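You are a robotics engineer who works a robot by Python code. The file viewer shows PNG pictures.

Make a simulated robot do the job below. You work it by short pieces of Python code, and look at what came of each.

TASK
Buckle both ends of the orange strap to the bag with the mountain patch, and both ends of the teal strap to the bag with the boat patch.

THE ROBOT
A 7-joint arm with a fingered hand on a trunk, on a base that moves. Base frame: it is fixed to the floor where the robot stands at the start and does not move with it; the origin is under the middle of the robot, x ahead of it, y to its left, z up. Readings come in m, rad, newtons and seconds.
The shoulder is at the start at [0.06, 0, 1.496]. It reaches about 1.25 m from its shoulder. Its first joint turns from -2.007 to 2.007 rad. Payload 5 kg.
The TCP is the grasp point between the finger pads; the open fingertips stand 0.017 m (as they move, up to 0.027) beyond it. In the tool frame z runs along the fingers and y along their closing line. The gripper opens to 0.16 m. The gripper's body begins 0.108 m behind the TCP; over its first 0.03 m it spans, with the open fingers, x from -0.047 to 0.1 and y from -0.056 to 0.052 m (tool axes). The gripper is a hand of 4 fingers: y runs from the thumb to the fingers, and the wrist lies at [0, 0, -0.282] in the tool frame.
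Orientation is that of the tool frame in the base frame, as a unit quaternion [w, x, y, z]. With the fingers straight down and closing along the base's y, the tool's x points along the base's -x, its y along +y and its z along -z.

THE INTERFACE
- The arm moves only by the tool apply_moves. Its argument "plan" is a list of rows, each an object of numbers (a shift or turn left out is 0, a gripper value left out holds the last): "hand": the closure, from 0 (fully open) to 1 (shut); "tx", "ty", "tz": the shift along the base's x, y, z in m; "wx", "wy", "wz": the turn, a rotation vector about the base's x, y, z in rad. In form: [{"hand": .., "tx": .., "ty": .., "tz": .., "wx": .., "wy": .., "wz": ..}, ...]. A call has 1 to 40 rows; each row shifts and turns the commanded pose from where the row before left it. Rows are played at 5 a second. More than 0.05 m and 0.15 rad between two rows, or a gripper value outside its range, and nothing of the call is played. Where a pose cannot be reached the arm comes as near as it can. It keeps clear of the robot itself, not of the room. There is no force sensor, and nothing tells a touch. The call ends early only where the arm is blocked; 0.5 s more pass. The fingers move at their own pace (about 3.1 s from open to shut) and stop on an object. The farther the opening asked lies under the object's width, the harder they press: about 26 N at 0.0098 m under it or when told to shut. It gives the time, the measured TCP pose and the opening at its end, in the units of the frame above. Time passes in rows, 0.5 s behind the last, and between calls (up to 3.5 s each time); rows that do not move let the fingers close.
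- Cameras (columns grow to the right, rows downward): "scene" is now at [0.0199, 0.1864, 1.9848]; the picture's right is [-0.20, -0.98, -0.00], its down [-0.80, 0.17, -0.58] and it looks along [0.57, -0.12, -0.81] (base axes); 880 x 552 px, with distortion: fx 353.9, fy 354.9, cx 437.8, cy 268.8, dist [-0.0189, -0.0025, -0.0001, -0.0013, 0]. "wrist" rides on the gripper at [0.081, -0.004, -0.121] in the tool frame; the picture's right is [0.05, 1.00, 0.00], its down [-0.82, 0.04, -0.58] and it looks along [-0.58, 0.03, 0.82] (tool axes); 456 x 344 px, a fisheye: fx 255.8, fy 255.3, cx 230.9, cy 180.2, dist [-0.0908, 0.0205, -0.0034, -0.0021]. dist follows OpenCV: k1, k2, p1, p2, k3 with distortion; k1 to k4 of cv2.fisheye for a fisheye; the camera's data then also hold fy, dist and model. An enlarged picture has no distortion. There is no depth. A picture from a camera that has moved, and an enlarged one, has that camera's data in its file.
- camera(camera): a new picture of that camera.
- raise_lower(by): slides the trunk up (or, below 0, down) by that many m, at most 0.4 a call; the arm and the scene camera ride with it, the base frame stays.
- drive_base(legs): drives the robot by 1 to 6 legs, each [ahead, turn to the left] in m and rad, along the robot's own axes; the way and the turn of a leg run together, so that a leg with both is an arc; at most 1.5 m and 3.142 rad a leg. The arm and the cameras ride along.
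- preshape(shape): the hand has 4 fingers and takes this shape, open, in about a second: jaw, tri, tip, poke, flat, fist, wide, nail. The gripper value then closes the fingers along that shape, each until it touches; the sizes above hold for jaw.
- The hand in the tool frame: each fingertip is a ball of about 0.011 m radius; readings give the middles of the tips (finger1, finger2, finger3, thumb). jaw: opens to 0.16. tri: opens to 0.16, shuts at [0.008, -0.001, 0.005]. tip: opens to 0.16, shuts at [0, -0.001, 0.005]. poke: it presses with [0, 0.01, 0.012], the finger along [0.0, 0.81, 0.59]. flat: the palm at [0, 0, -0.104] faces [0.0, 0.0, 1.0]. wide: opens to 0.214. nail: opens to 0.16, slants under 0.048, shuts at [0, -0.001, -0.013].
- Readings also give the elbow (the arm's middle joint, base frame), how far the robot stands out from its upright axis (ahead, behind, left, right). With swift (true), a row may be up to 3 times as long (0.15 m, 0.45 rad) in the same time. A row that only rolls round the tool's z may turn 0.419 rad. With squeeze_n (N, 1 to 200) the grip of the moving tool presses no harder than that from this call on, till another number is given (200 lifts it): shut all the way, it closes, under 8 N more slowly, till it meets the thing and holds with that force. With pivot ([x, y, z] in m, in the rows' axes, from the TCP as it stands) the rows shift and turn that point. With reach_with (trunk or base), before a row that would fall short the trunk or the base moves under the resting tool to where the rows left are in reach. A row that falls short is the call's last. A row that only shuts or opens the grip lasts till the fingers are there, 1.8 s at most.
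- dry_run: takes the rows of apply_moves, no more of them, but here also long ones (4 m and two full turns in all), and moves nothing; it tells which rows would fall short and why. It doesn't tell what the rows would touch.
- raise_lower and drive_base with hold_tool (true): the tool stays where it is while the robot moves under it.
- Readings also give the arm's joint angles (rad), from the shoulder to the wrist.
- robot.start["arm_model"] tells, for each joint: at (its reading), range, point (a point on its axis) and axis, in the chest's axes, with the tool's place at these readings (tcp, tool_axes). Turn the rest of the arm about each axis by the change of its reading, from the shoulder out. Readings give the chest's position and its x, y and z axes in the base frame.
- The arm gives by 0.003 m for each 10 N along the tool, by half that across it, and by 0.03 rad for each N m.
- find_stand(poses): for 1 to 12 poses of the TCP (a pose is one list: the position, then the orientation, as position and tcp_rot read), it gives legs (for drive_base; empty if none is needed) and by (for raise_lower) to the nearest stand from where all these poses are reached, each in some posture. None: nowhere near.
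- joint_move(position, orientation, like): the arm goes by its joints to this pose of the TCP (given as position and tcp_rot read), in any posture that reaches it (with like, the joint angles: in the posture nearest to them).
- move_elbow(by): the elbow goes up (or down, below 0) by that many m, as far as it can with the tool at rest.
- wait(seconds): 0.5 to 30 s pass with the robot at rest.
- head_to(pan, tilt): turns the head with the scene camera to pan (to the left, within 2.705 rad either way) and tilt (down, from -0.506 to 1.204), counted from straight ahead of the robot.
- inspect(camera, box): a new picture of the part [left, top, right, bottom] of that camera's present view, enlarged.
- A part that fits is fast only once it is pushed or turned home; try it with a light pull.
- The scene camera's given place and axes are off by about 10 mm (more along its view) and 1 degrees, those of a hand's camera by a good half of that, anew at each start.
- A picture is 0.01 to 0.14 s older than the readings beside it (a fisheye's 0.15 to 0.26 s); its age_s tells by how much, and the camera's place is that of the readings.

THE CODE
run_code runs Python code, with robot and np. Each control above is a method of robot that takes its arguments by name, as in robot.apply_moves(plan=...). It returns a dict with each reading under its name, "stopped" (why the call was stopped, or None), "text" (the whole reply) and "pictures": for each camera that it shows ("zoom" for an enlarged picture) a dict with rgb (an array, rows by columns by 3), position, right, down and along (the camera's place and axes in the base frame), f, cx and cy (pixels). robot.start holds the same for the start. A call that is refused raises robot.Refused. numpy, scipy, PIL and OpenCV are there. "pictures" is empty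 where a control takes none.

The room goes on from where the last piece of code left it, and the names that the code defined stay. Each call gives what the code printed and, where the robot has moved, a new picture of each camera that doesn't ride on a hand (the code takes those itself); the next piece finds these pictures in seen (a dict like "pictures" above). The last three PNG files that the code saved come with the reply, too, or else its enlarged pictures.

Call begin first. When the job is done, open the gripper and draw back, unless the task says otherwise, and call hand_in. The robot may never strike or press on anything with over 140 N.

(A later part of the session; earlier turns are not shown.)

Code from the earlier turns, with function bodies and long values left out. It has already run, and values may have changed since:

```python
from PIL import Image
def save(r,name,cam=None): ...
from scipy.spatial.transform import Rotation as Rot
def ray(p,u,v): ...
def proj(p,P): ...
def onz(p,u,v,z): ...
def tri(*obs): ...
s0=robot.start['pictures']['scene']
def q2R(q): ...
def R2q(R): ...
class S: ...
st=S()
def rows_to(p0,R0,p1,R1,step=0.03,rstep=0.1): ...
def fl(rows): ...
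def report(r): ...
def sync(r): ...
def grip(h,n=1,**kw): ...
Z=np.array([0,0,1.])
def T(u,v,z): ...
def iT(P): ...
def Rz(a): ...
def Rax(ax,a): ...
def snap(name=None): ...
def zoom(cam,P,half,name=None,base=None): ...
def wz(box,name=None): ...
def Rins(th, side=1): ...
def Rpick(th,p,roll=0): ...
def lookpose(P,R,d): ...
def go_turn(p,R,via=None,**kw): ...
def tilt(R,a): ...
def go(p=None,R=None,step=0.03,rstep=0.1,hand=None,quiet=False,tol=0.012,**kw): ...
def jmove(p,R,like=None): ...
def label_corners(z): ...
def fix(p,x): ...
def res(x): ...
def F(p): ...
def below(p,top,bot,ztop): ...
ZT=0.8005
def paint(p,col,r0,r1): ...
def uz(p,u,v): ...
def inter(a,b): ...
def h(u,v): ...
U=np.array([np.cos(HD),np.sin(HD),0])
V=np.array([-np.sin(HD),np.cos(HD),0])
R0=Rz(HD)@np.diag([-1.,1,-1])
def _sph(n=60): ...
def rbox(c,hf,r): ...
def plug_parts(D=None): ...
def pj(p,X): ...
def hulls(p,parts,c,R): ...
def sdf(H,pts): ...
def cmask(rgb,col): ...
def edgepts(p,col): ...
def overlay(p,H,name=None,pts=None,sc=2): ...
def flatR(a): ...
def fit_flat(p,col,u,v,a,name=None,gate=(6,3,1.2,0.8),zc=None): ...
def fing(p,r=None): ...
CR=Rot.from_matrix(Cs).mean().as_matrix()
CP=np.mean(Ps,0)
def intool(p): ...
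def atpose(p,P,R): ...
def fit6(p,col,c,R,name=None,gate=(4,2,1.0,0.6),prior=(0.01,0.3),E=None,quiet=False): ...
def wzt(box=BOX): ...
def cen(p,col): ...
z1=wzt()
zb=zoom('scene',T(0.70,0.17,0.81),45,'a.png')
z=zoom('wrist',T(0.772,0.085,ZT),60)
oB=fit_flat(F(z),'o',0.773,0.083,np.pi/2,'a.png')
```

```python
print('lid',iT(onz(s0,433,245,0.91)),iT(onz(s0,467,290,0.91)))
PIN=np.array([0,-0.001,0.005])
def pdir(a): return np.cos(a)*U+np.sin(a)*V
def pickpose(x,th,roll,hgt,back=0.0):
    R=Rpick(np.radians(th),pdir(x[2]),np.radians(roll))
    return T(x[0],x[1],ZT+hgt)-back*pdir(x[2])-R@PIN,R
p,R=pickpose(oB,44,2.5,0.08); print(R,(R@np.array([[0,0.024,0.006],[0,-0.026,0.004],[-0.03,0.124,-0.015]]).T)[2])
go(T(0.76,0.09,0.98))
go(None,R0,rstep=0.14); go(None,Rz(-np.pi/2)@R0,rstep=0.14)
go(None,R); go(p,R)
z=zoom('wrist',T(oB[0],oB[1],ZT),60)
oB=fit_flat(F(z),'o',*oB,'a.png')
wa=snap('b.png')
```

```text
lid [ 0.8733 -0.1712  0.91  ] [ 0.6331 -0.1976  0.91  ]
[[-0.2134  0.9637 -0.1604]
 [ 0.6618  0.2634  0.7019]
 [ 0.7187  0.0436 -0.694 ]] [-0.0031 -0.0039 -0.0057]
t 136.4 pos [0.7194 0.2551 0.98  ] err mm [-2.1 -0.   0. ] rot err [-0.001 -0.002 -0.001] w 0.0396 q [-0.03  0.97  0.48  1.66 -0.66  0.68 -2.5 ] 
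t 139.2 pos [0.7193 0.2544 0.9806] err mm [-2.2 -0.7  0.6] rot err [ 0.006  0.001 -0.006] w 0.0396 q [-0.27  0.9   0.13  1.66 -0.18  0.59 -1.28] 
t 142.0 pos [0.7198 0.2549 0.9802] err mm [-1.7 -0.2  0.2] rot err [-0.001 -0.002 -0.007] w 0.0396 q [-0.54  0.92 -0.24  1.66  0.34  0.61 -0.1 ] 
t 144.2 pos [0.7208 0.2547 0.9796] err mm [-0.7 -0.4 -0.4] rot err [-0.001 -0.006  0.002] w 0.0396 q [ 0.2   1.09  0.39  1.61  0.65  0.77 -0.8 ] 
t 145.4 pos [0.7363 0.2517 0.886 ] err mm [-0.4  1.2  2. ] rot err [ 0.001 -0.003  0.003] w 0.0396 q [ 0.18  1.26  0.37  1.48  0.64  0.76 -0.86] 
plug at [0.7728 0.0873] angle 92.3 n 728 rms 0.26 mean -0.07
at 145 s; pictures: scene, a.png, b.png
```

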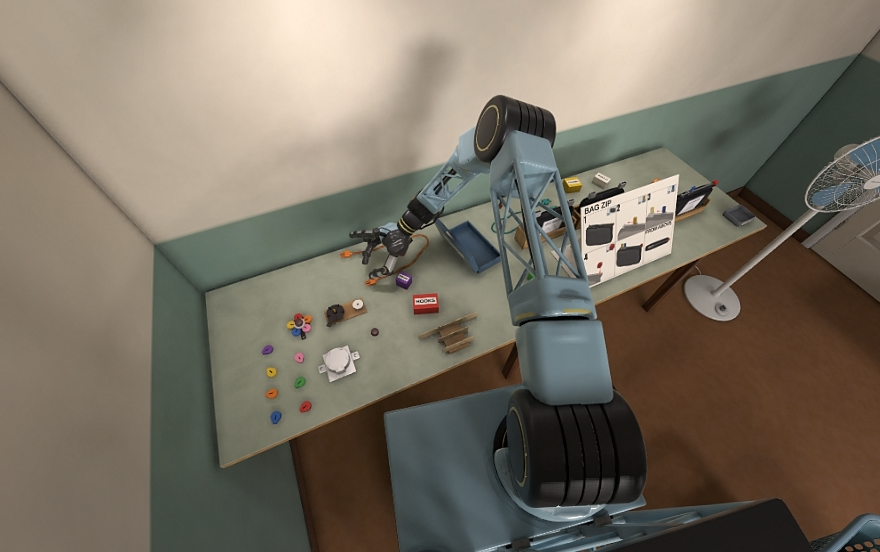

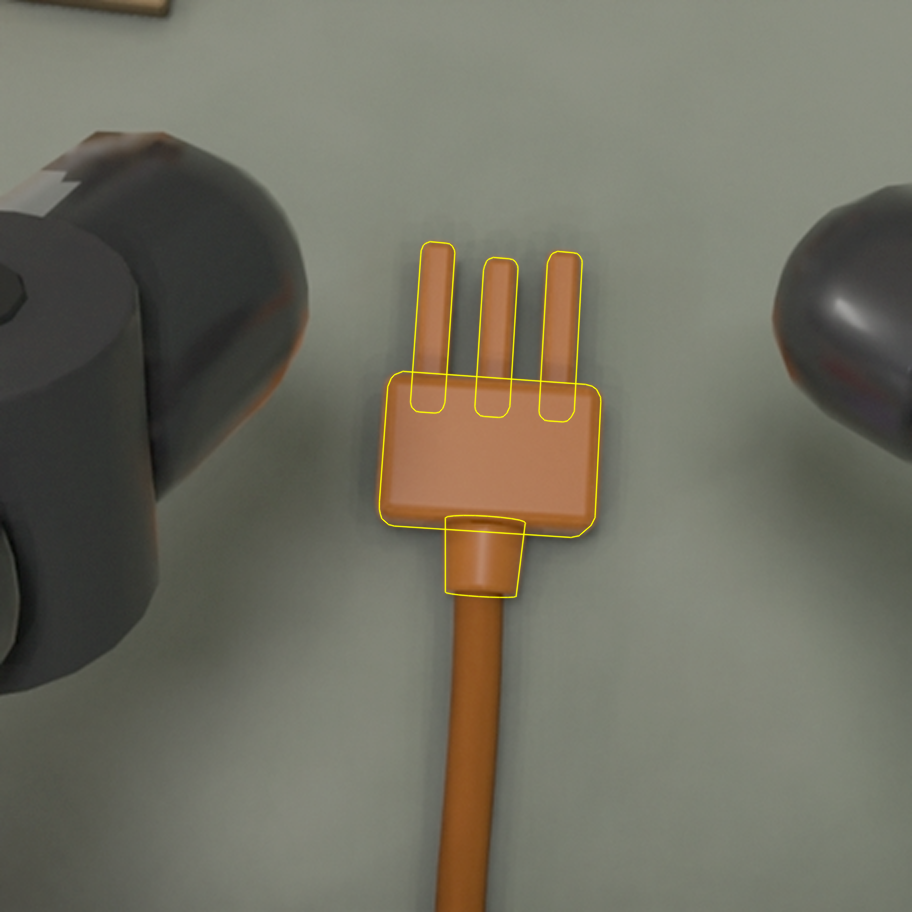

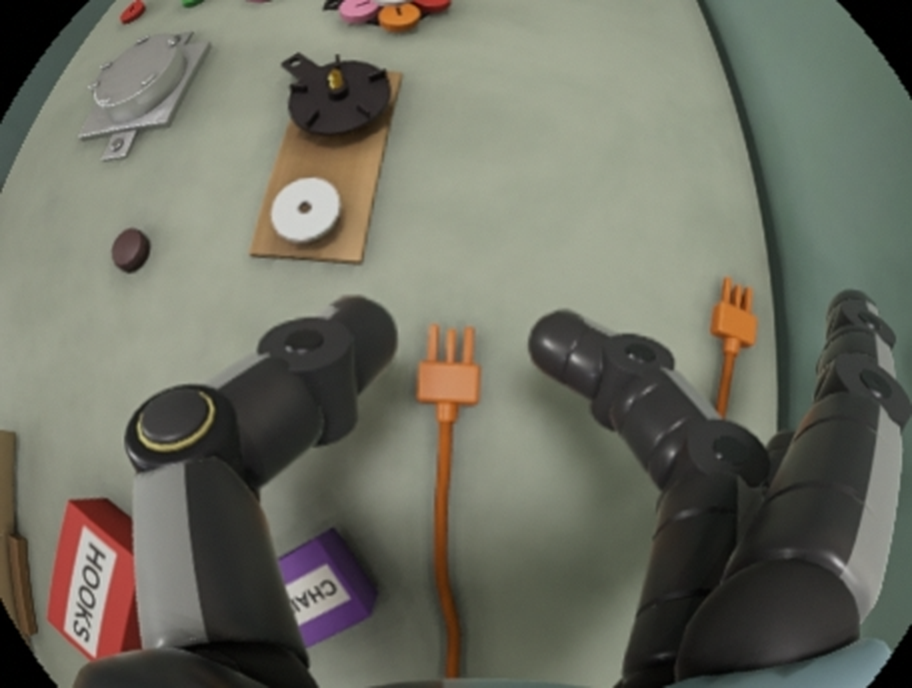

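```python
def truepose(z):
    q=F(z); C=np.stack([q['right'],q['down'],q['along']],1); R=C@CR.T; return q['position']-R@CP,R
def look(col=None,x=None):
    z=wzt(); P,R=truepose(z); print('  pinch by cam',iT(P+R@PIN),'cmd',iT(st.p+st.R@PIN),'rot',np.round(Rot.from_matrix(R@st.R.T).as_rotvec(),3)); return z
ims=[]
for hgt in (0.03,0.019,0.016,0.0145):
    p,R=pickpose(oB,44,2.5,hgt); go(p,R,step=0.01 if hgt>0.02 else 0.003)
    z=look(); ims.append(z['rgb'])
    Rp=st.R.T@flatR(oB[2]); cp=st.R.T@(T(oB[0],oB[1],ZT+.006)-st.p)
    c,Rr=fit6(intool(z),'o',cp,Rp,quiet=True); print('  plug in tool',c*1000,'height of pinch over plug centre',((PIN-c)@Rp)*1000, st.last['fingertips'])
Image.fromarray(np.hstack(ims)).save('a.png')
```

```text
t 147.0 pos [0.7369 0.2521 0.8342] err mm [0.6 0.1 0.2] rot err [ 0.001 -0.003  0.001] w 0.0396 q [ 0.17  1.35  0.37  1.41  0.63  0.74 -0.88] 
  pinch by cam [0.7719 0.088  0.8308] cmd [0.7728 0.0873 0.8305] rot [-0.001 -0.002 -0.   ]
  plug in tool [-22.13    -3.4447  26.2642] height of pinch over plug centre [ 0.0766 -1.1037 30.7678] [[0.0306, 0.1258, -0.015], [0.0006, 0.0304, 0.0068], [-0.0298, 0.1249, -0.0149], [-0.0002, -0.0316, 0.0041]]
t 148.2 pos [0.736  0.252  0.8228] err mm [-0.3 -0.  -0.2] rot err [ 0.001 -0.003  0.001] w 0.0396 q [ 0.17  1.37  0.37  1.4   0.63  0.73 -0.88] 
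  pinch by cam [0.7722 0.0875 0.82  ] cmd [0.7728 0.0873 0.8195] rot [-0.002 -0.003  0.   ]
  plug in tool [-6.2039 -3.6985 12.3344] height of pinch over plug centre [-0.9663 -2.279   9.6663] [[0.0306, 0.1258, -0.015], [0.0006, 0.0304, 0.0068], [-0.0298, 0.1249, -0.0149], [-0.0002, -0.0316, 0.0041]]
t 148.7 pos [0.7351 0.2526 0.8203] err mm [-1.2  0.6  0.3] rot err [ 0.001 -0.003  0.001] w 0.0396 q [ 0.17  1.38  0.37  1.39  0.63  0.73 -0.88] 
  pinch by cam [0.7722 0.0879 0.8168] cmd [0.7728 0.0873 0.8165] rot [ 0.    -0.002 -0.001]
  plug in tool [-1.0338 -3.961   6.5626] height of pinch over plug centre [-0.4059 -2.8784  1.9566] [[0.0306, 0.1258, -0.015], [0.0006, 0.0304, 0.0068], [-0.0298, 0.1249, -0.0149], [-0.0002, -0.0316, 0.0041]]
t 148.9 pos [0.7352 0.2525 0.8202] err mm [-1.1  0.5  1.7] rot err [ 0.001 -0.003  0.001] w 0.0397 q [ 0.17  1.38  0.37  1.39  0.63  0.73 -0.88] 
  pinch by cam [0.7723 0.0877 0.8167] cmd [0.7728 0.0873 0.815 ] rot [ 0.    -0.002 -0.001]
  plug in tool [-2.7062 -3.7618  9.1097] height of pinch over plug centre [-1.0764 -2.5498  4.9174] [[0.0306, 0.1258, -0.015], [0.0006, 0.0304, 0.0068], [-0.0298, 0.1249, -0.0149], [-0.0002, -0.0316, 0.0041]]
at 149 s; pictures: scene, a.png
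```

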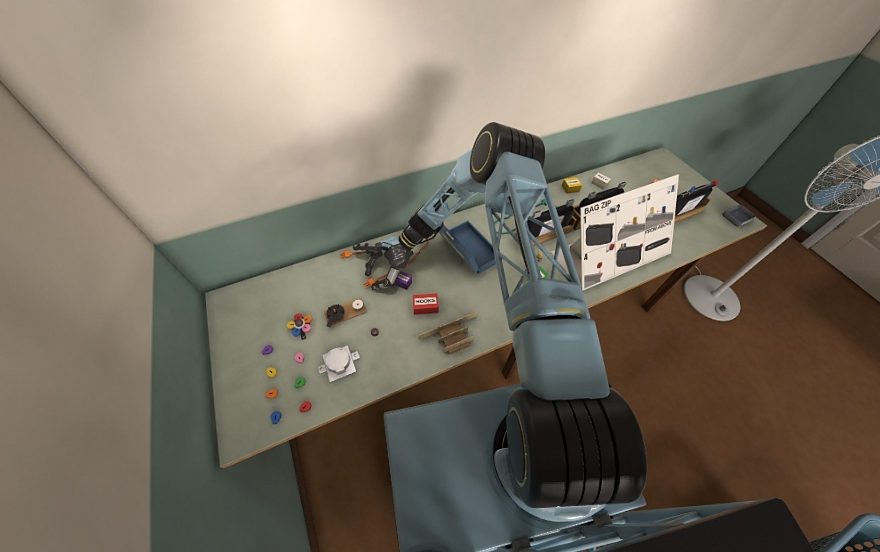

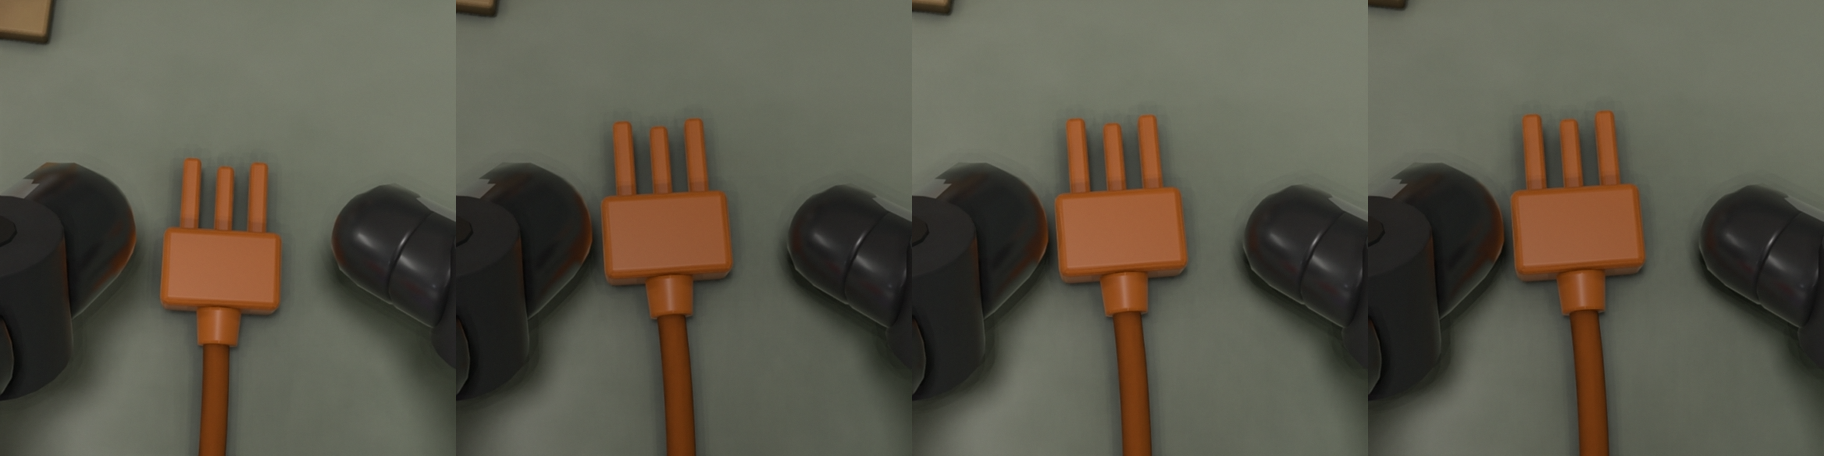

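```python
r=robot.wait(seconds=1.0); report(r)
z=look()
zoom('scene',T(0.82,0.06,0.83),60,'a.png')
wa=snap('b.png')
```

```text
t 149.9 pos [0.7353 0.2513 0.8203] err mm [-1.  -0.7  1.8] rot err [-0.003  0.002  0.001] w 0.0373 q [ 0.17  1.38  0.37  1.39  0.63  0.74 -0.88] 
  pinch by cam [0.7705 0.0882 0.8155] cmd [0.7728 0.0873 0.815 ] rot [-0.001  0.     0.   ]
at 150 s; pictures: scene, a.png, b.png
```

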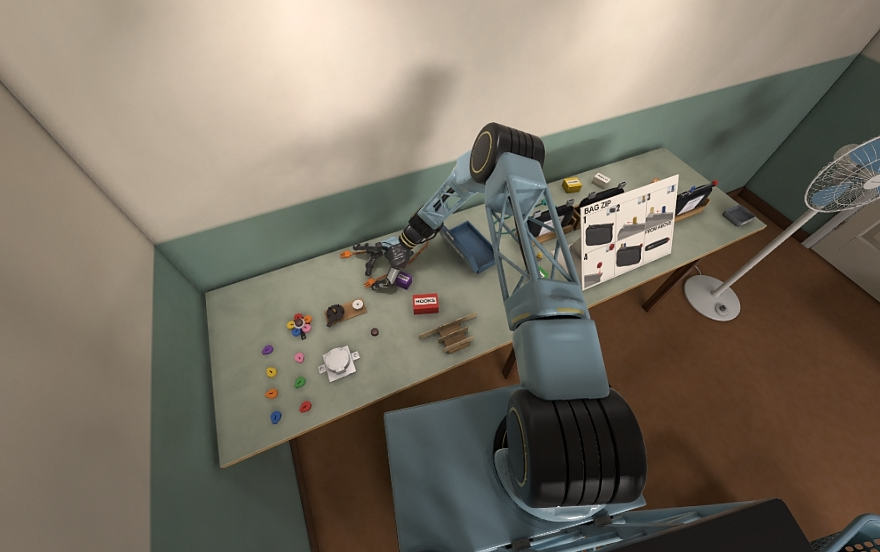

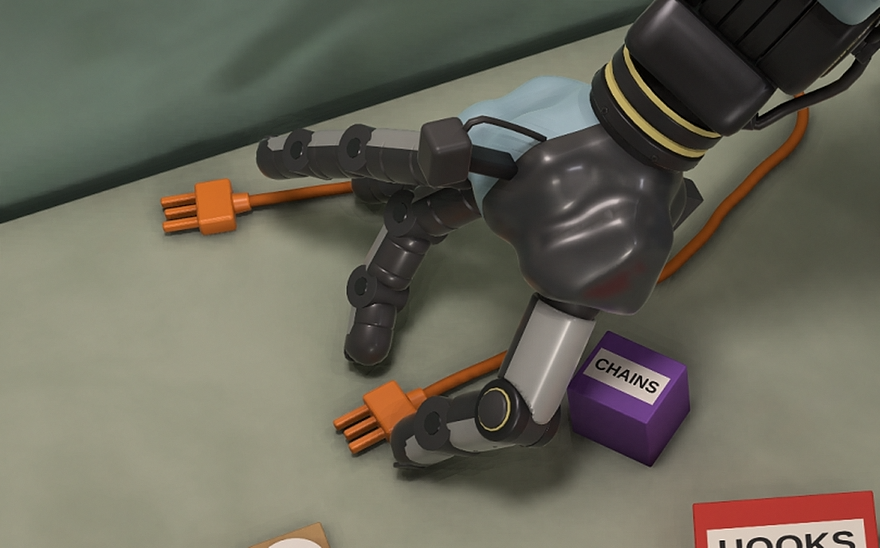

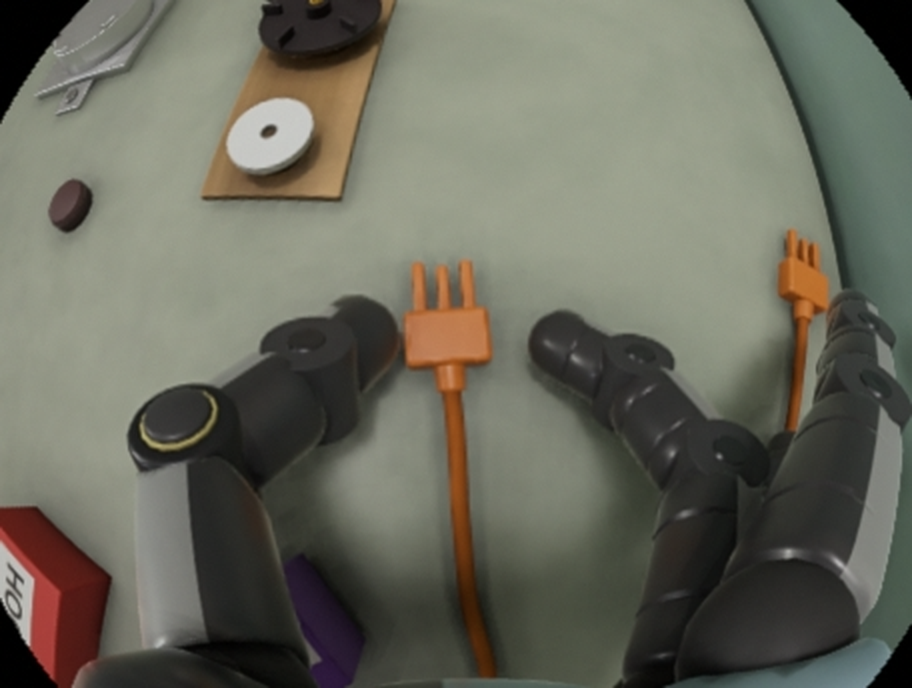

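```python
ZT=0.8015
def settle(s=0.6):
    r=robot.wait(seconds=s); st.last=r; return r
go(st.p+[0,0,0.003]); settle()
z=wzt(); oB=fit_flat(F(z),'o',oB[0]-0.002,oB[1]+0.002,oB[2]+0.1)
p,R=pickpose(oB,44,2.5,0.017); go(p,R,step=0.002,rstep=0.03); settle()
z=look(); oB=fit_flat(F(z),'o',*oB,'a.png')
p,R=pickpose(oB,44,2.5,0.013,back=0.001); go(p,R,step=0.002); settle()
z0=look(); print(st.last['fingertips'])
grip(0.875,2)
z1=look()
go(st.p+[0,0,0.03],step=0.008); 
z2=look(); print(st.last['fingertips'])
Image.fromarray(np.hstack([z0['rgb'],z1['rgb'],z2['rgb']])).save('b.png')
```

```text
t 150.6 pos [0.7354 0.252  0.821 ] err mm [-0.9 -0.  -0.5] rot err [ 0.001 -0.002 -0.002] w 0.0392 q [ 0.17  1.38  0.37  1.4   0.63  0.73 -0.88] 
plug at [0.7668 0.0924] angle 90.8 n 388 rms 0.42 mean 0.01
t 152.3 pos [0.727  0.2553 0.8222] err mm [-2.3 -0.3  0.2] rot err [-0.002 -0.002 -0.003] w 0.0396 q [ 0.18  1.37  0.39  1.44  0.65  0.69 -0.89] 
  pinch by cam [0.7651 0.0931 0.8184] cmd [0.7668 0.0924 0.8185] rot [-0.002 -0.006 -0.002]
plug at [0.7675 0.0917] angle 92.5 n 410 rms 0.41 mean -0.0
t 154.0 pos [0.7288 0.2541 0.8201] err mm [-1.7 -0.1  2.1] rot err [ 0.003  0.004 -0.005] w 0.0387 q [ 0.18  1.38  0.37  1.41  0.63  0.73 -0.88] 
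  pinch by cam [0.766  0.0914 0.8161] cmd [0.7676 0.0907 0.8145] rot [ 0.003  0.003 -0.002]
[[0.0306, 0.1258, -0.015], [0.0006, 0.0304, 0.0068], [-0.0298, 0.1249, -0.0149], [-0.0003, -0.0318, 0.0039]]
grip 0.875 w 0.0202 tips [[0.0298, 0.1046, 0.0002], [-0.0002, 0.0163, 0.0029], [-0.0304, 0.1105, -0.005], [0.0005, -0.0217, 0.0041]] None
  pinch by cam [0.7666 0.0919 0.8175] cmd [0.7676 0.0907 0.8145] rot [ 0.003 -0.012 -0.   ]
t 157.6 pos [0.7289 0.2541 0.8489] err mm [-1.6 -0.1  0.9] rot err [-0.002 -0.002  0.001] w 0.0205 q [ 0.17  1.32  0.37  1.45  0.65  0.73 -0.88] 
  pinch by cam [0.765  0.0909 0.845 ] cmd [0.7676 0.0907 0.8445] rot [-0.001 -0.001 -0.002]
[[0.0297, 0.1243, -0.0156], [0.0, 0.0209, 0.0061], [-0.03, 0.1208, -0.0113], [0.0013, -0.0234, 0.0037]]
at 158 s; pictures: scene, a.png, b.png
```

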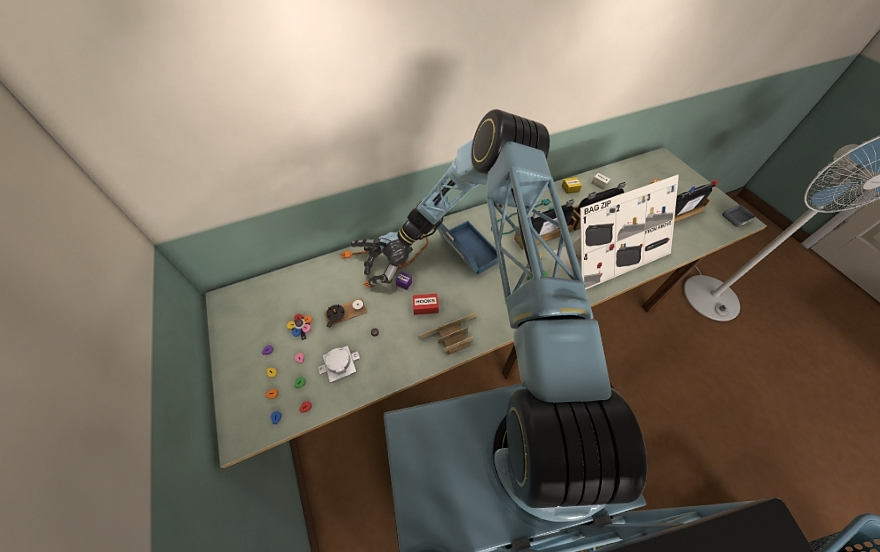

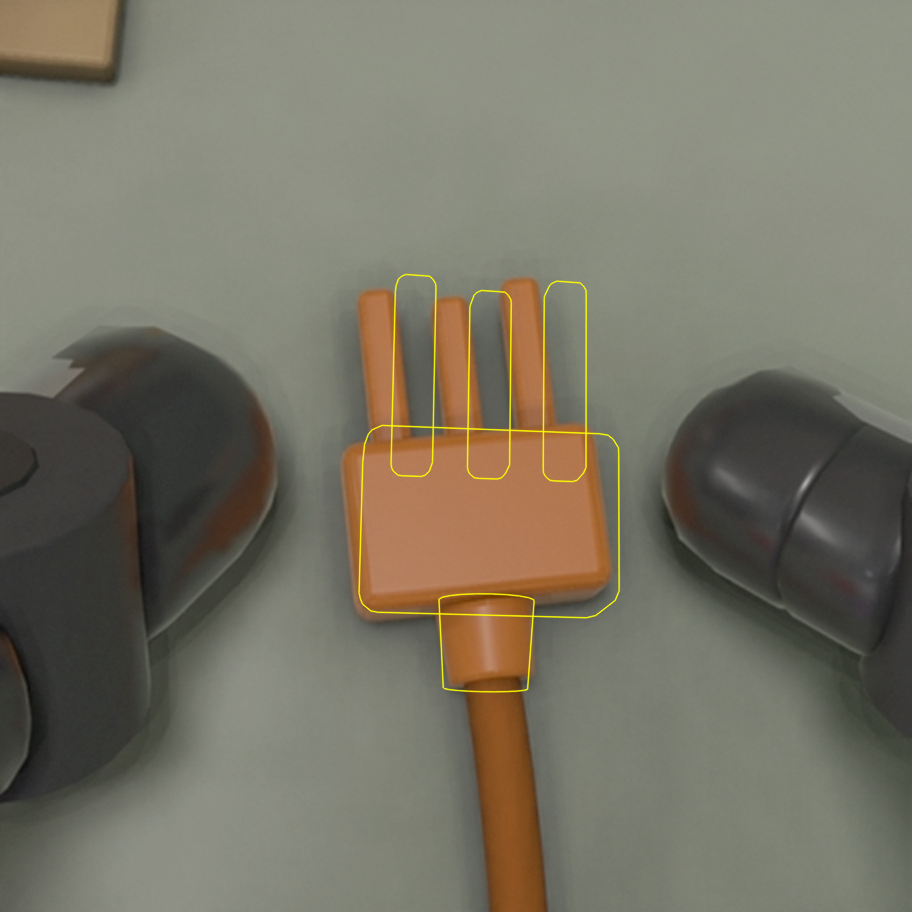

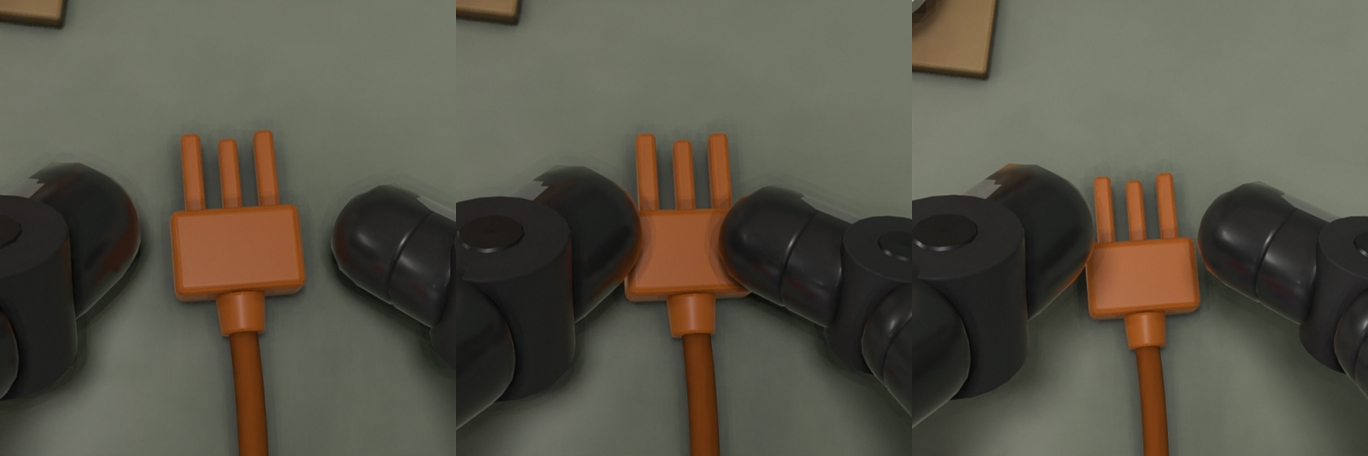

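```python
go(st.p+[0,0,0.15],step=0.04)
go(None,Rz(-np.pi/2)@R0); go(None,R0,rstep=0.14)
sc=robot.camera(camera='scene')['pictures']['scene']
Pt=np.array([0.55,0.35,1.45])
# tool x points at the head camera
dx=sc['position']-Pt; dx/=np.linalg.norm(dx); yy=np.cross(Z,-dx); yy/=np.linalg.norm(yy); Rv=np.stack([dx,yy,np.cross(dx,yy)],1); print(Rv)
r=robot.dry_run(plan=fl(rows_to(st.p,st.R,Pt,Rv,0.05,0.15))); print(r['text'])
```

```text
t 158.9 pos [0.7306 0.257  0.9977] err mm [ 0.1  2.8 -0.3] rot err [-0.002 -0.003 -0.003] w 0.0203 q [ 0.18  1.06  0.38  1.6   0.66  0.8  -0.78] 
t 161.1 pos [0.7294 0.2546 0.9986] err mm [-1.1  0.4  0.6] rot err [ 0.002 -0.001  0.003] w 0.0203 q [-0.51  0.89 -0.21  1.64  0.28  0.64 -0.08] 
t 163.8 pos [0.7297 0.2539 0.9982] err mm [-0.8 -0.3  0.2] rot err [-0.002 -0.     0.004] w 0.0203 q [-0.25  0.89  0.16  1.64 -0.21  0.63 -1.27] 
[[-0.7857 -0.2947 -0.5439]
 [-0.2423  0.9556 -0.1677]
 [ 0.5692  0.     -0.8222]]
every row is in reach
fingertips at the last pose, as now bent (base frame): [[0.496, 0.465, 1.48], [0.539, 0.369, 1.445], [0.543, 0.479, 1.446], [0.553, 0.327, 1.447]]
at 164 s; pictures: scene
```

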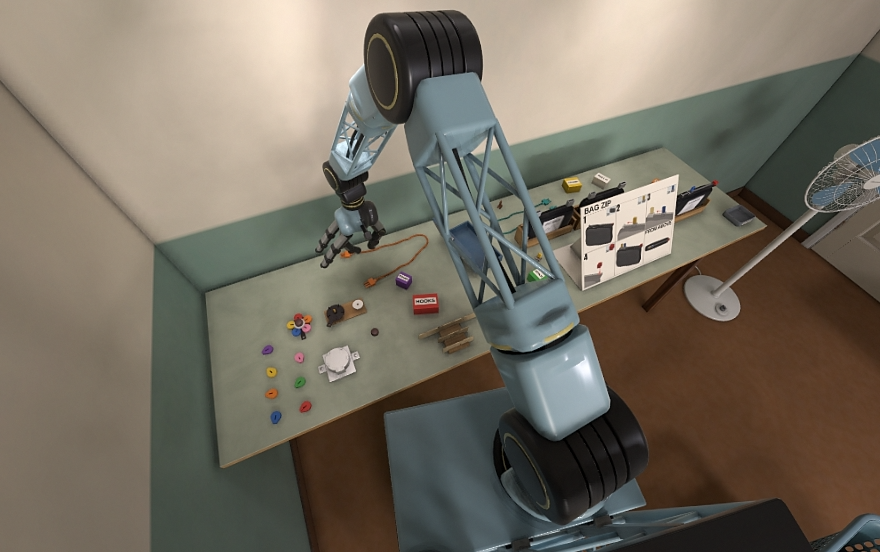

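```python
go(Pt,Rv,step=0.04); settle()
def side(name):
    settle(1.0); z=zoom('scene',st.p,45); 
    im=np.clip(255*(z['rgb']/255.)**0.6,0,255).astype(np.uint8); Image.fromarray(im).save(name); print(st.last['gripper_width'],st.last['fingertips'],z['f'],np.linalg.norm(st.p-z['position'])); return z
grip(0.835,2); za=side('a.png')
robot.preshape(shape='nail'); grip(0.835,3); zb=side('b.png')
grip(0.97,2); zc=side('c.png')
```

```text
t 166.9 pos [0.5504 0.3512 1.4517] err mm [0.4 1.2 1.7] rot err [ 0.004 -0.007  0.001] w 0.0203 q [-0.35  0.56  0.34  1.26  0.04  1.9  -1.18] 
grip 0.835 w 0.0257 tips [[0.0299, 0.1253, -0.0154], [0.0004, 0.0224, 0.0055], [-0.0296, 0.1247, -0.0153], [-0.0004, -0.0256, 0.0046]] None
0.0261 [[0.0299, 0.1253, -0.0154], [0.0004, 0.0224, 0.0055], [-0.0296, 0.1247, -0.0153], [-0.0004, -0.0256, 0.0046]] 3362.4 0.6745140621217619
grip 0.835 w 0.0261 tips [[0.0301, 0.1246, -0.0137], [-0.0002, 0.0221, -0.0119], [-0.0303, 0.1243, -0.0138], [-0.0001, -0.0256, -0.0142]] None
0.0265 [[0.0299, 0.1246, -0.0151], [0.0001, 0.0227, -0.0123], [-0.0303, 0.1243, -0.0138], [-0.0001, -0.0256, -0.0142]] 3362.4 0.6745926400428632
grip 0.97 w 0.0041 tips [[0.0299, 0.1246, -0.0151], [-0.0006, 0.0118, -0.0129], [-0.0299, 0.1253, -0.015], [0.0002, -0.0154, -0.014]] None
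0.0045 [[0.0299, 0.1246, -0.0151], [-0.0004, 0.0127, -0.0121], [-0.0299, 0.1253, -0.015], [0.0002, -0.0154, -0.014]] 3362.4 0.6745926400428632
at 177 s; pictures: scene, a.png, b.png, c.png
```

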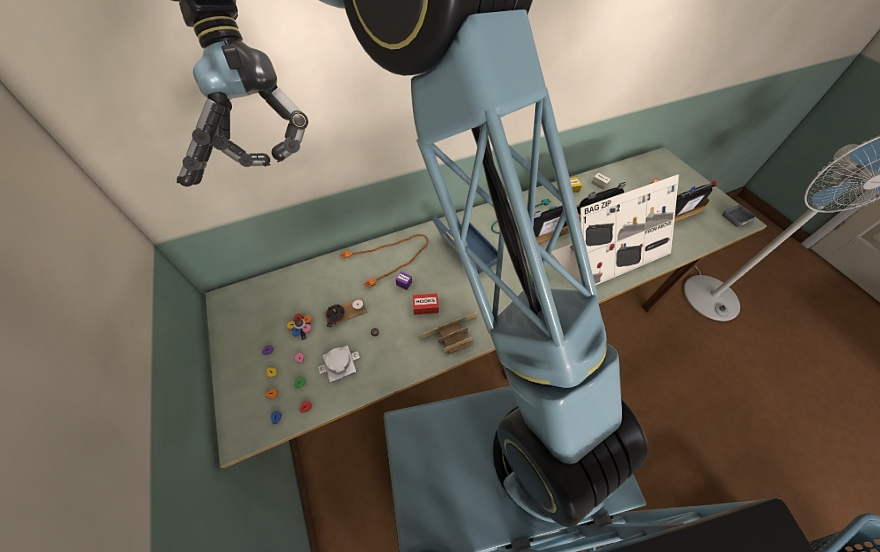

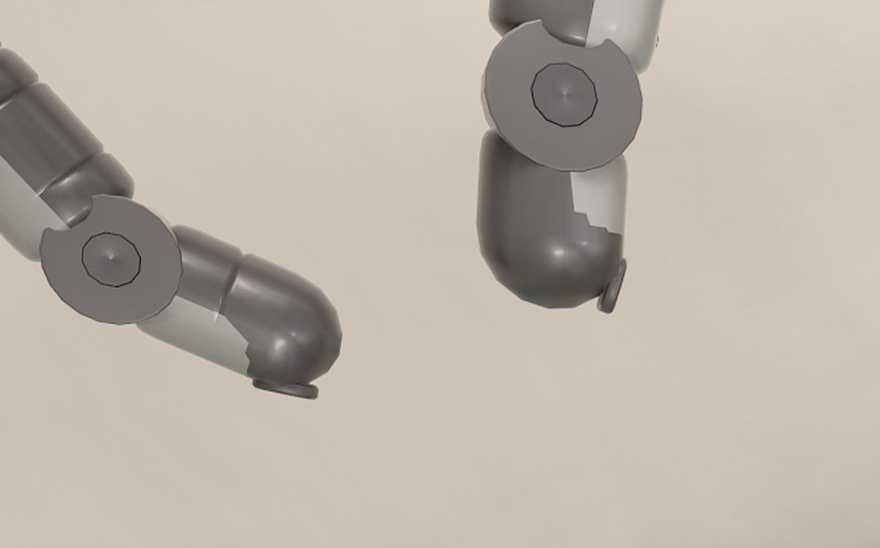

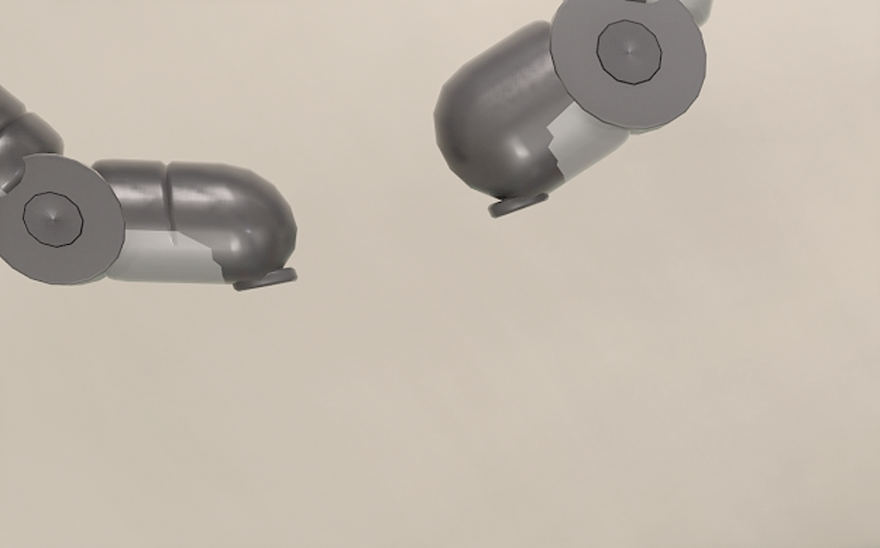

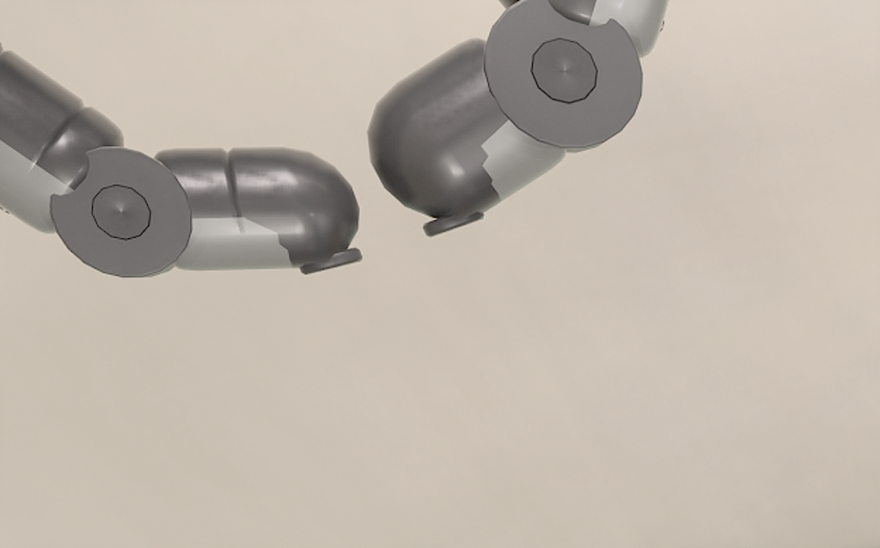

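```python
robot.preshape(shape='tip'); grip(0.76,2)
go([0.45,-0.15,1.25],np.diag([-1.,1,-1]),step=0.04)
r=robot.raise_lower(by=0.15); st.p=st.p+[0,0,0.15]; report(r)
looks=[]
for i,pan in enumerate([-1.4,-2.6,2.3]):
    r=robot.head_to(pan=pan,tilt=0.95); p=robot.camera(camera='scene')['pictures']['scene']; looks.append(p); Image.fromarray(p['rgb']).save('abc'[i]+'.png')
r=robot.head_to(pan=-0.2,tilt=0.95)
```

```text
grip 0.76 w 0.0387 tips [[0.0299, 0.1246, -0.0151], [-0.0004, 0.0292, 0.0064], [-0.0299, 0.1253, -0.015], [0.0, -0.0323, 0.0049]] None
t 184.2 pos [ 0.4485 -0.1507  1.2507] err mm [-1.5 -0.7  0.7] rot err [0.006 0.002 0.002] w 0.0393 q [ 0.28  0.06 -0.09  2.34  0.01  0.75 -1.96] 
t 186.6 pos [ 0.4474 -0.1495  1.3999] err mm [-2.6  0.5 -0.1] rot err [0.002 0.004 0.002] w 0.0393 q [ 0.26  0.06 -0.12  2.34  0.01  0.75 -1.95]
at 197 s; pictures: scene, a.png, b.png, c.png
```

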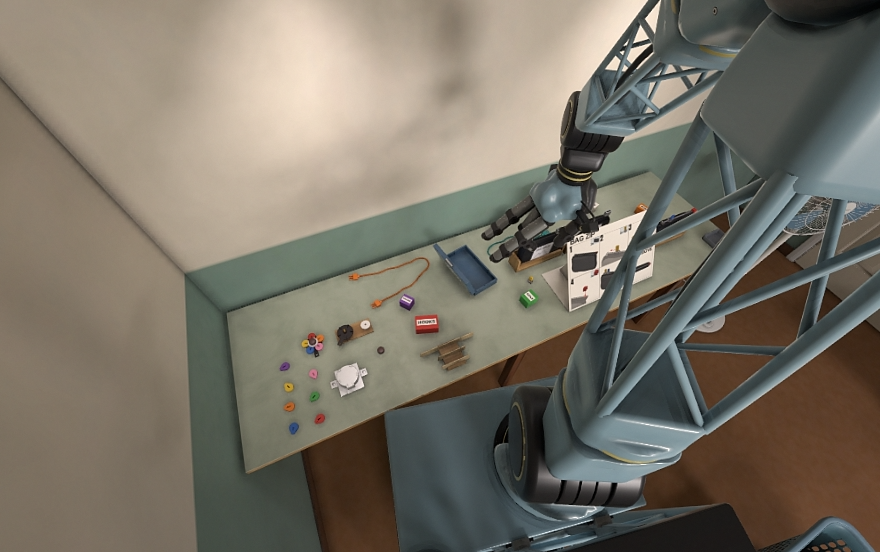

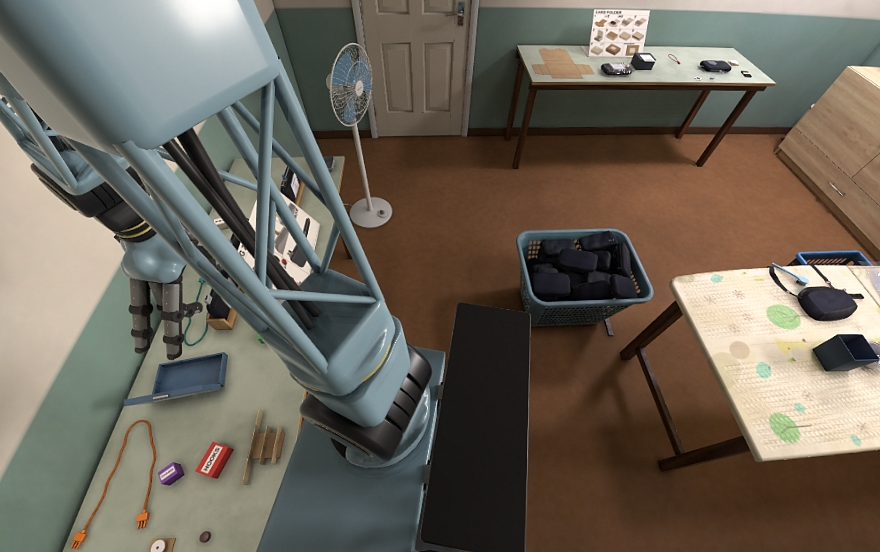

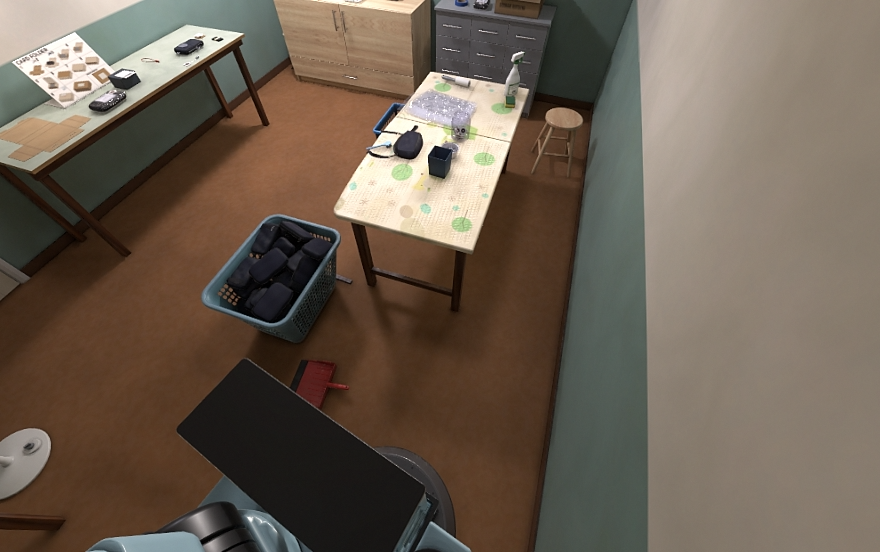

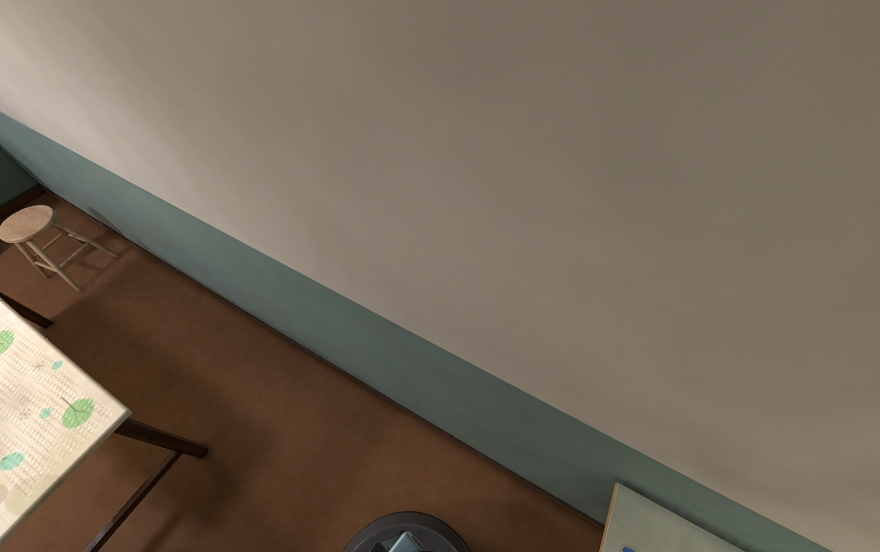

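```python
a,b,c=looks
print('dustpan',[iT(onz(b,*q,0.0)) for q in [(301,359),(337,364),(349,388),(320,408),(290,388)]])
for z in (0.35,0.45): print('basket rim',z,[iT(onz(b,*q,z)) for q in [(203,297),(283,336),(341,235),(272,214)]],[iT(onz(a,*q,z)) for q in [(517,235),(530,308),(652,298),(620,229)]])
print('basket foot',iT(onz(b,298,342,0)),iT(onz(a,530,325,0)),iT(onz(a,605,320,0)))
print(tri((a,517,235),(b,203,297)), tri((a,530,308),(b,283,336)))
print('table2',iT(onz(a,672,280,0.75)),iT(onz(a,757,460,0.75)))
print('fan',iT(onz(a,371,211,0.02)),iT(onz(a,372,228,0.0)))
print('right leg',iT(onz(a,352,259,0)))
r=robot.head_to(pan=-2.3,tilt=1.2); p=robot.camera(camera='scene')['pictures']['scene']; looks.append(p); Image.fromarray(p['rgb']).save('a.png')
r=robot.head_to(pan=-1.2,tilt=1.1)
```

```text
dustpan [array([-0.5708, -0.8147,  0.    ]), array([-0.6107, -0.6007,  0.    ]), array([-0.5081, -0.4726,  0.    ]), array([-0.3614, -0.5729,  0.    ]), array([-0.4033, -0.7849,  0.    ])]
basket rim 0.35 [array([-0.6221, -1.3257,  0.35  ]), array([-0.5627, -0.7869,  0.35  ]), array([-1.2523, -0.8196,  0.35  ]), array([-1.2726, -1.3225,  0.35  ])] [array([-0.5747, -1.264 ,  0.35  ]), array([-0.5511, -0.7584,  0.35  ]), array([-1.2263, -0.783 ,  0.35  ]), array([-1.2265, -1.2806,  0.35  ])]
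basket rim 0.45 [array([-0.5896, -1.2332,  0.45  ]), array([-0.5338, -0.7274,  0.45  ]), array([-1.1812, -0.7581,  0.45  ]), array([-1.2003, -1.2302,  0.45  ])] [array([-0.5406, -1.1787,  0.45  ]), array([-0.5185, -0.704 ,  0.45  ]), array([-1.1523, -0.7271,  0.45  ]), array([-1.1526, -1.1942,  0.45  ])]
basket foot [-0.6586 -0.8878  0.    ] [-0.6411 -0.8299  0.    ] [-1.1209 -0.8381  0.    ]
(array([-0.2447, -0.9996,  0.7697]), [0.0265, 0.0265]) (array([-0.3375, -0.7486,  0.5548]), [0.0113, 0.0113])
table2 [-1.0525 -0.6412  0.75  ] [-1.0338  0.041   0.75  ]
fan [ 0.3958 -1.846   0.02  ] [ 0.3822 -1.6876  0.    ]
right leg [ 0.5064 -1.4025  0.    ]
at 201 s; pictures: scene, a.png
```

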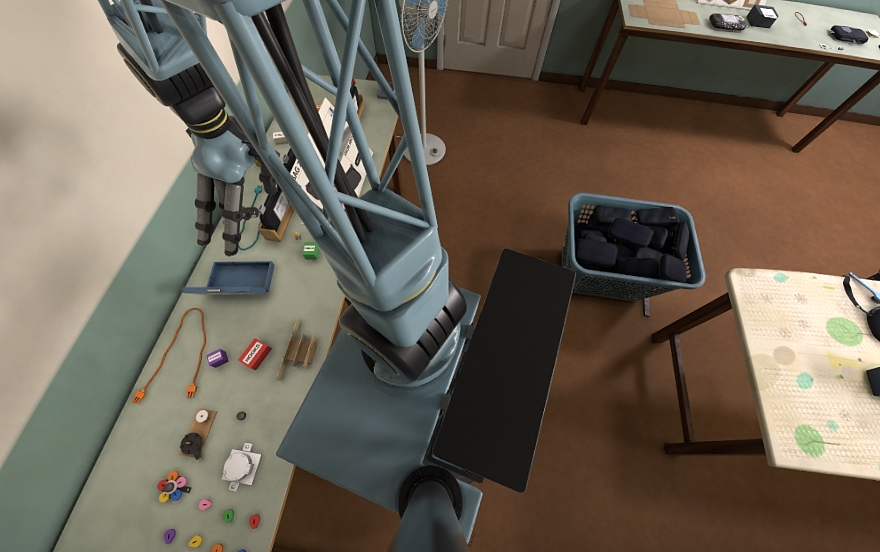

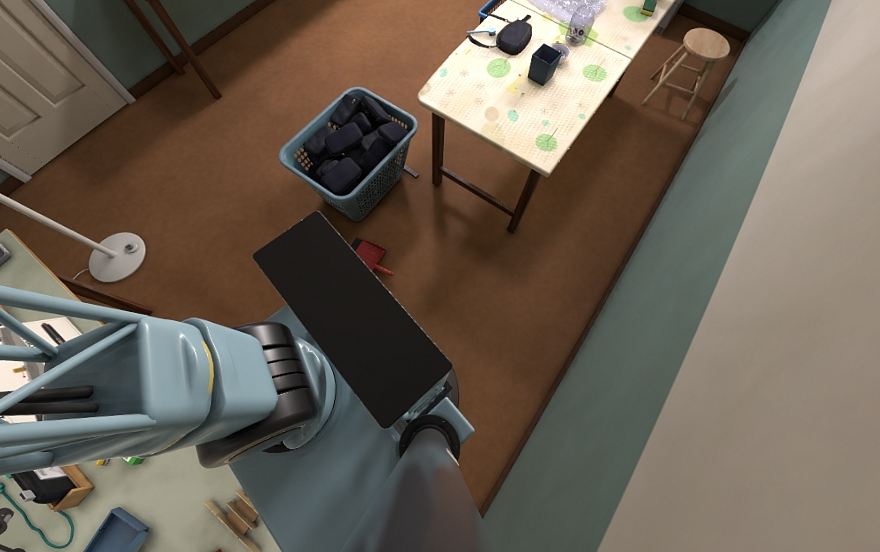

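```python
d=seen['scene']; e=looks[3]
print([x['position'] for x in (s0,a,b,c,d,e)])
print('plate corner',tri((s0,385,412),(d,277,456)))
print('mast top',tri((a,458,303),(d,504,249),(b,178,430),(e,253,256)),tri((a,530,312),(d,576,270),(b,246,358),(e,319,210)))
for z in (0.2,0.3,0.4):
    print(z,[np.round(onz(c,*q,z)[:2],3) for q in [(345,550),(410,511),(469,550)]],[np.round(onz(b,*q,z)[:2],3) for q in [(385,447),(430,470),(455,520)]])
print(st.last['stands out'])
```

```text
[array([0.0199, 0.1864, 1.9848]), array([-0.0462,  0.123 ,  1.9839]), array([-0.1297,  0.1613,  1.9838]), array([-0.1142,  0.2641,  1.9838]), array([-0.0348,  0.138 ,  1.9725]), array([-0.1009,  0.1575,  1.9659])]
plate corner (array([0.184 , 0.2382, 1.3756]), [0.0042, 0.0042])
mast top (array([-0.0337, -0.1656,  1.4966]), [0.0058, 0.0074, 0.0074, 0.0056]) (array([-0.1492, -0.176 ,  1.483 ]), [0.005, 0.0054, 0.0058, 0.0047])
0.2 [array([-0.322, -0.058]), array([-0.22 ,  0.209]), array([0.047, 0.272])] [array([-0.24 , -0.187]), array([-0.268,  0.039]), array([-0.165,  0.224])]
0.3 [array([-0.31, -0.04]), array([-0.214,  0.212]), array([0.038, 0.271])] [array([-0.234, -0.167]), array([-0.26 ,  0.046]), array([-0.163,  0.221])]
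0.4 [array([-0.299, -0.022]), array([-0.208,  0.215]), array([0.029, 0.271])] [array([-0.228, -0.148]), array([-0.252,  0.052]), array([-0.161,  0.217])]
[0.515, 0.31, 0.35, 0.35]
at 201 s; pictures: none, as the robot has not moved
```

```python
r=robot.head_to(pan=0.0,tilt=0.95)
r=robot.drive_base(legs=[[0,-1.20],[0.55,0],[0,1.422]]); print(r['text']); sync(r); st.last=r
print(iT([*r['robot x, y, heading'][:2],0]))
```

```text
time: 212.9
position: [0.6708, -0.5393, 1.4006]
tcp_rot: [-0.002, -0.127, 0.992, 0.0]
gripper_width: 0.0393
shape: tip
fingertips: [[0.0299, 0.1246, -0.0151], [-0.0001, 0.0297, 0.0055], [-0.0299, 0.1253, -0.015], [0.0, -0.0323, 0.0049]]
joint angles: [0.258, 0.058, -0.113, 2.335, 0.009, 0.752, -1.951]
elbow: [0.3304, -0.4963, 1.9892]
trunk travel left (down, up): [-0.85, 0.14]
robot x, y, heading: [0.1987, -0.5041, 0.252]
stands out: [0.516, 0.31, 0.35, 0.35]
chest position: [0.2007, -0.5064, 1.4957]
chest axes: [[0.9681, 0.2504, -0.0001], [-0.2504, 0.9681, -0.0001], [0.0, 0.0001, 1.0]]
head pan, tilt: [0.0, 0.949]
[ 0.0828 -0.5355  0.    ]
at 213 s; pictures: scene
```

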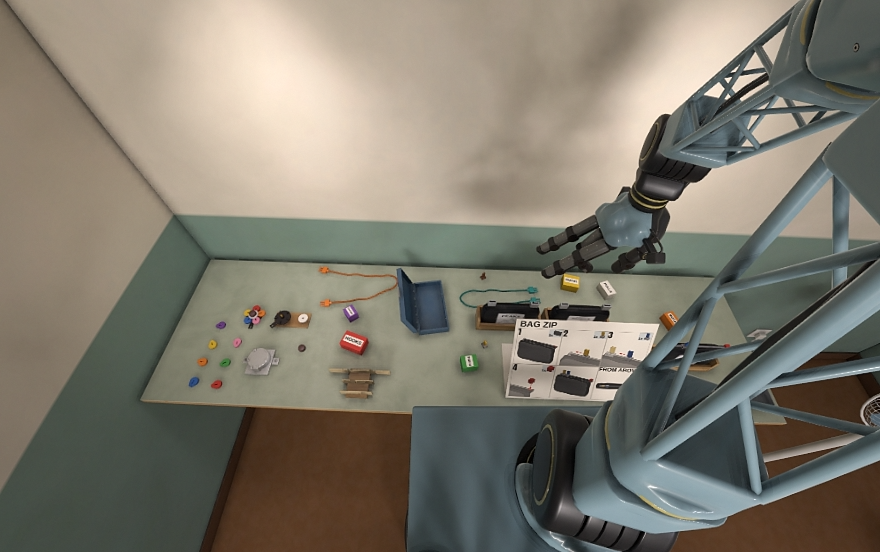

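```python
r=robot.raise_lower(by=-0.08); st.p=st.p+[0,0,-0.08]; report(r)
SK={1:T(0.710,-0.515,0.955),2:T(0.710,-0.660,0.955),3:T(0.710,-0.76,0.955),4:T(0.710,-0.905,0.955)}
SV={k:[] for k in SK}
def survey(ks,half=35):
    settle(); base=robot.camera(camera='wrist')['pictures']['wrist']; ims=[]
    for k in ks:
        z=zoom('wrist',SK[k],half,base=F(base)); SV[k].append(z); ims.append(z['rgb'])
    return ims
grip(0.3,1)
ims=[]
go(T(0.62,-0.59,1.16),R0); ims+=survey([1,2])
go(T(0.62,-0.83,1.16),R0); ims+=survey([3,4])
go(T(0.72,-0.83,1.16),Rz(-np.pi/2)@R0,rstep=0.14)
Rb=Rz(-np.pi+1e-3)@R0
go(T(0.78,-0.83,1.10),Rb,rstep=0.14); ims+=survey([3,4]); wa=snap('b.png')
go(T(0.78,-0.59,1.10),Rb); ims+=survey([1,2])
Image.fromarray(np.vstack([np.hstack(ims[:4]),np.hstack(ims[4:])])).save('a.png')
```

```text
t 214.5 pos [ 0.6718 -0.5387  1.3208] err mm [1.  0.6 0.2] rot err [ 0.002 -0.002 -0.   ] w 0.0393 q [ 0.25  0.06 -0.12  2.34  0.01  0.75 -1.95] 
grip 0.3 w 0.1101 tips [[0.0299, 0.1246, -0.0151], [0.0001, 0.0655, 0.0061], [-0.0299, 0.1253, -0.015], [-0.0002, -0.0676, 0.0055]] None
t 218.2 pos [ 0.7338 -0.4405  1.1603] err mm [-0.9 -1.5  0.3] rot err [-0.002 -0.004 -0.002] w 0.1101 q [ 0.1   0.44 -0.05  2.28  0.04  0.42 -1.72] 
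t 220.8 pos [ 0.7861 -0.6744  1.1596] err mm [-1.4 -1.3 -0.4] rot err [ 0.006  0.003 -0.002] w 0.1101 q [ 0.56  0.54 -0.03  2.09  0.04  0.52 -2.16] 
t 224.2 pos [ 0.8847 -0.6517  1.1609] err mm [-0.4 -0.6  0.9] rot err [0.001 0.004 0.001] w 0.1101 q [ 0.18  0.7  -0.42  1.85  0.43  0.69 -0.82] 
t 227.0 pos [ 0.9429 -0.6399  1.1003] err mm [-0.7 -2.   0.3] rot err [ 0.004  0.002 -0.005] w 0.1101 q [-0.04  0.97 -0.74  1.69  0.85  0.84  0.52] 
t 229.8 pos [ 0.8913 -0.406   1.0989] err mm [ 0.5 -2.2 -1.1] rot err [ 0.004  0.002 -0.003] w 0.1101 q [-0.42  0.89 -0.72  1.87  0.88  0.74  0.79]
at 230 s; pictures: scene, b.png, a.png
```

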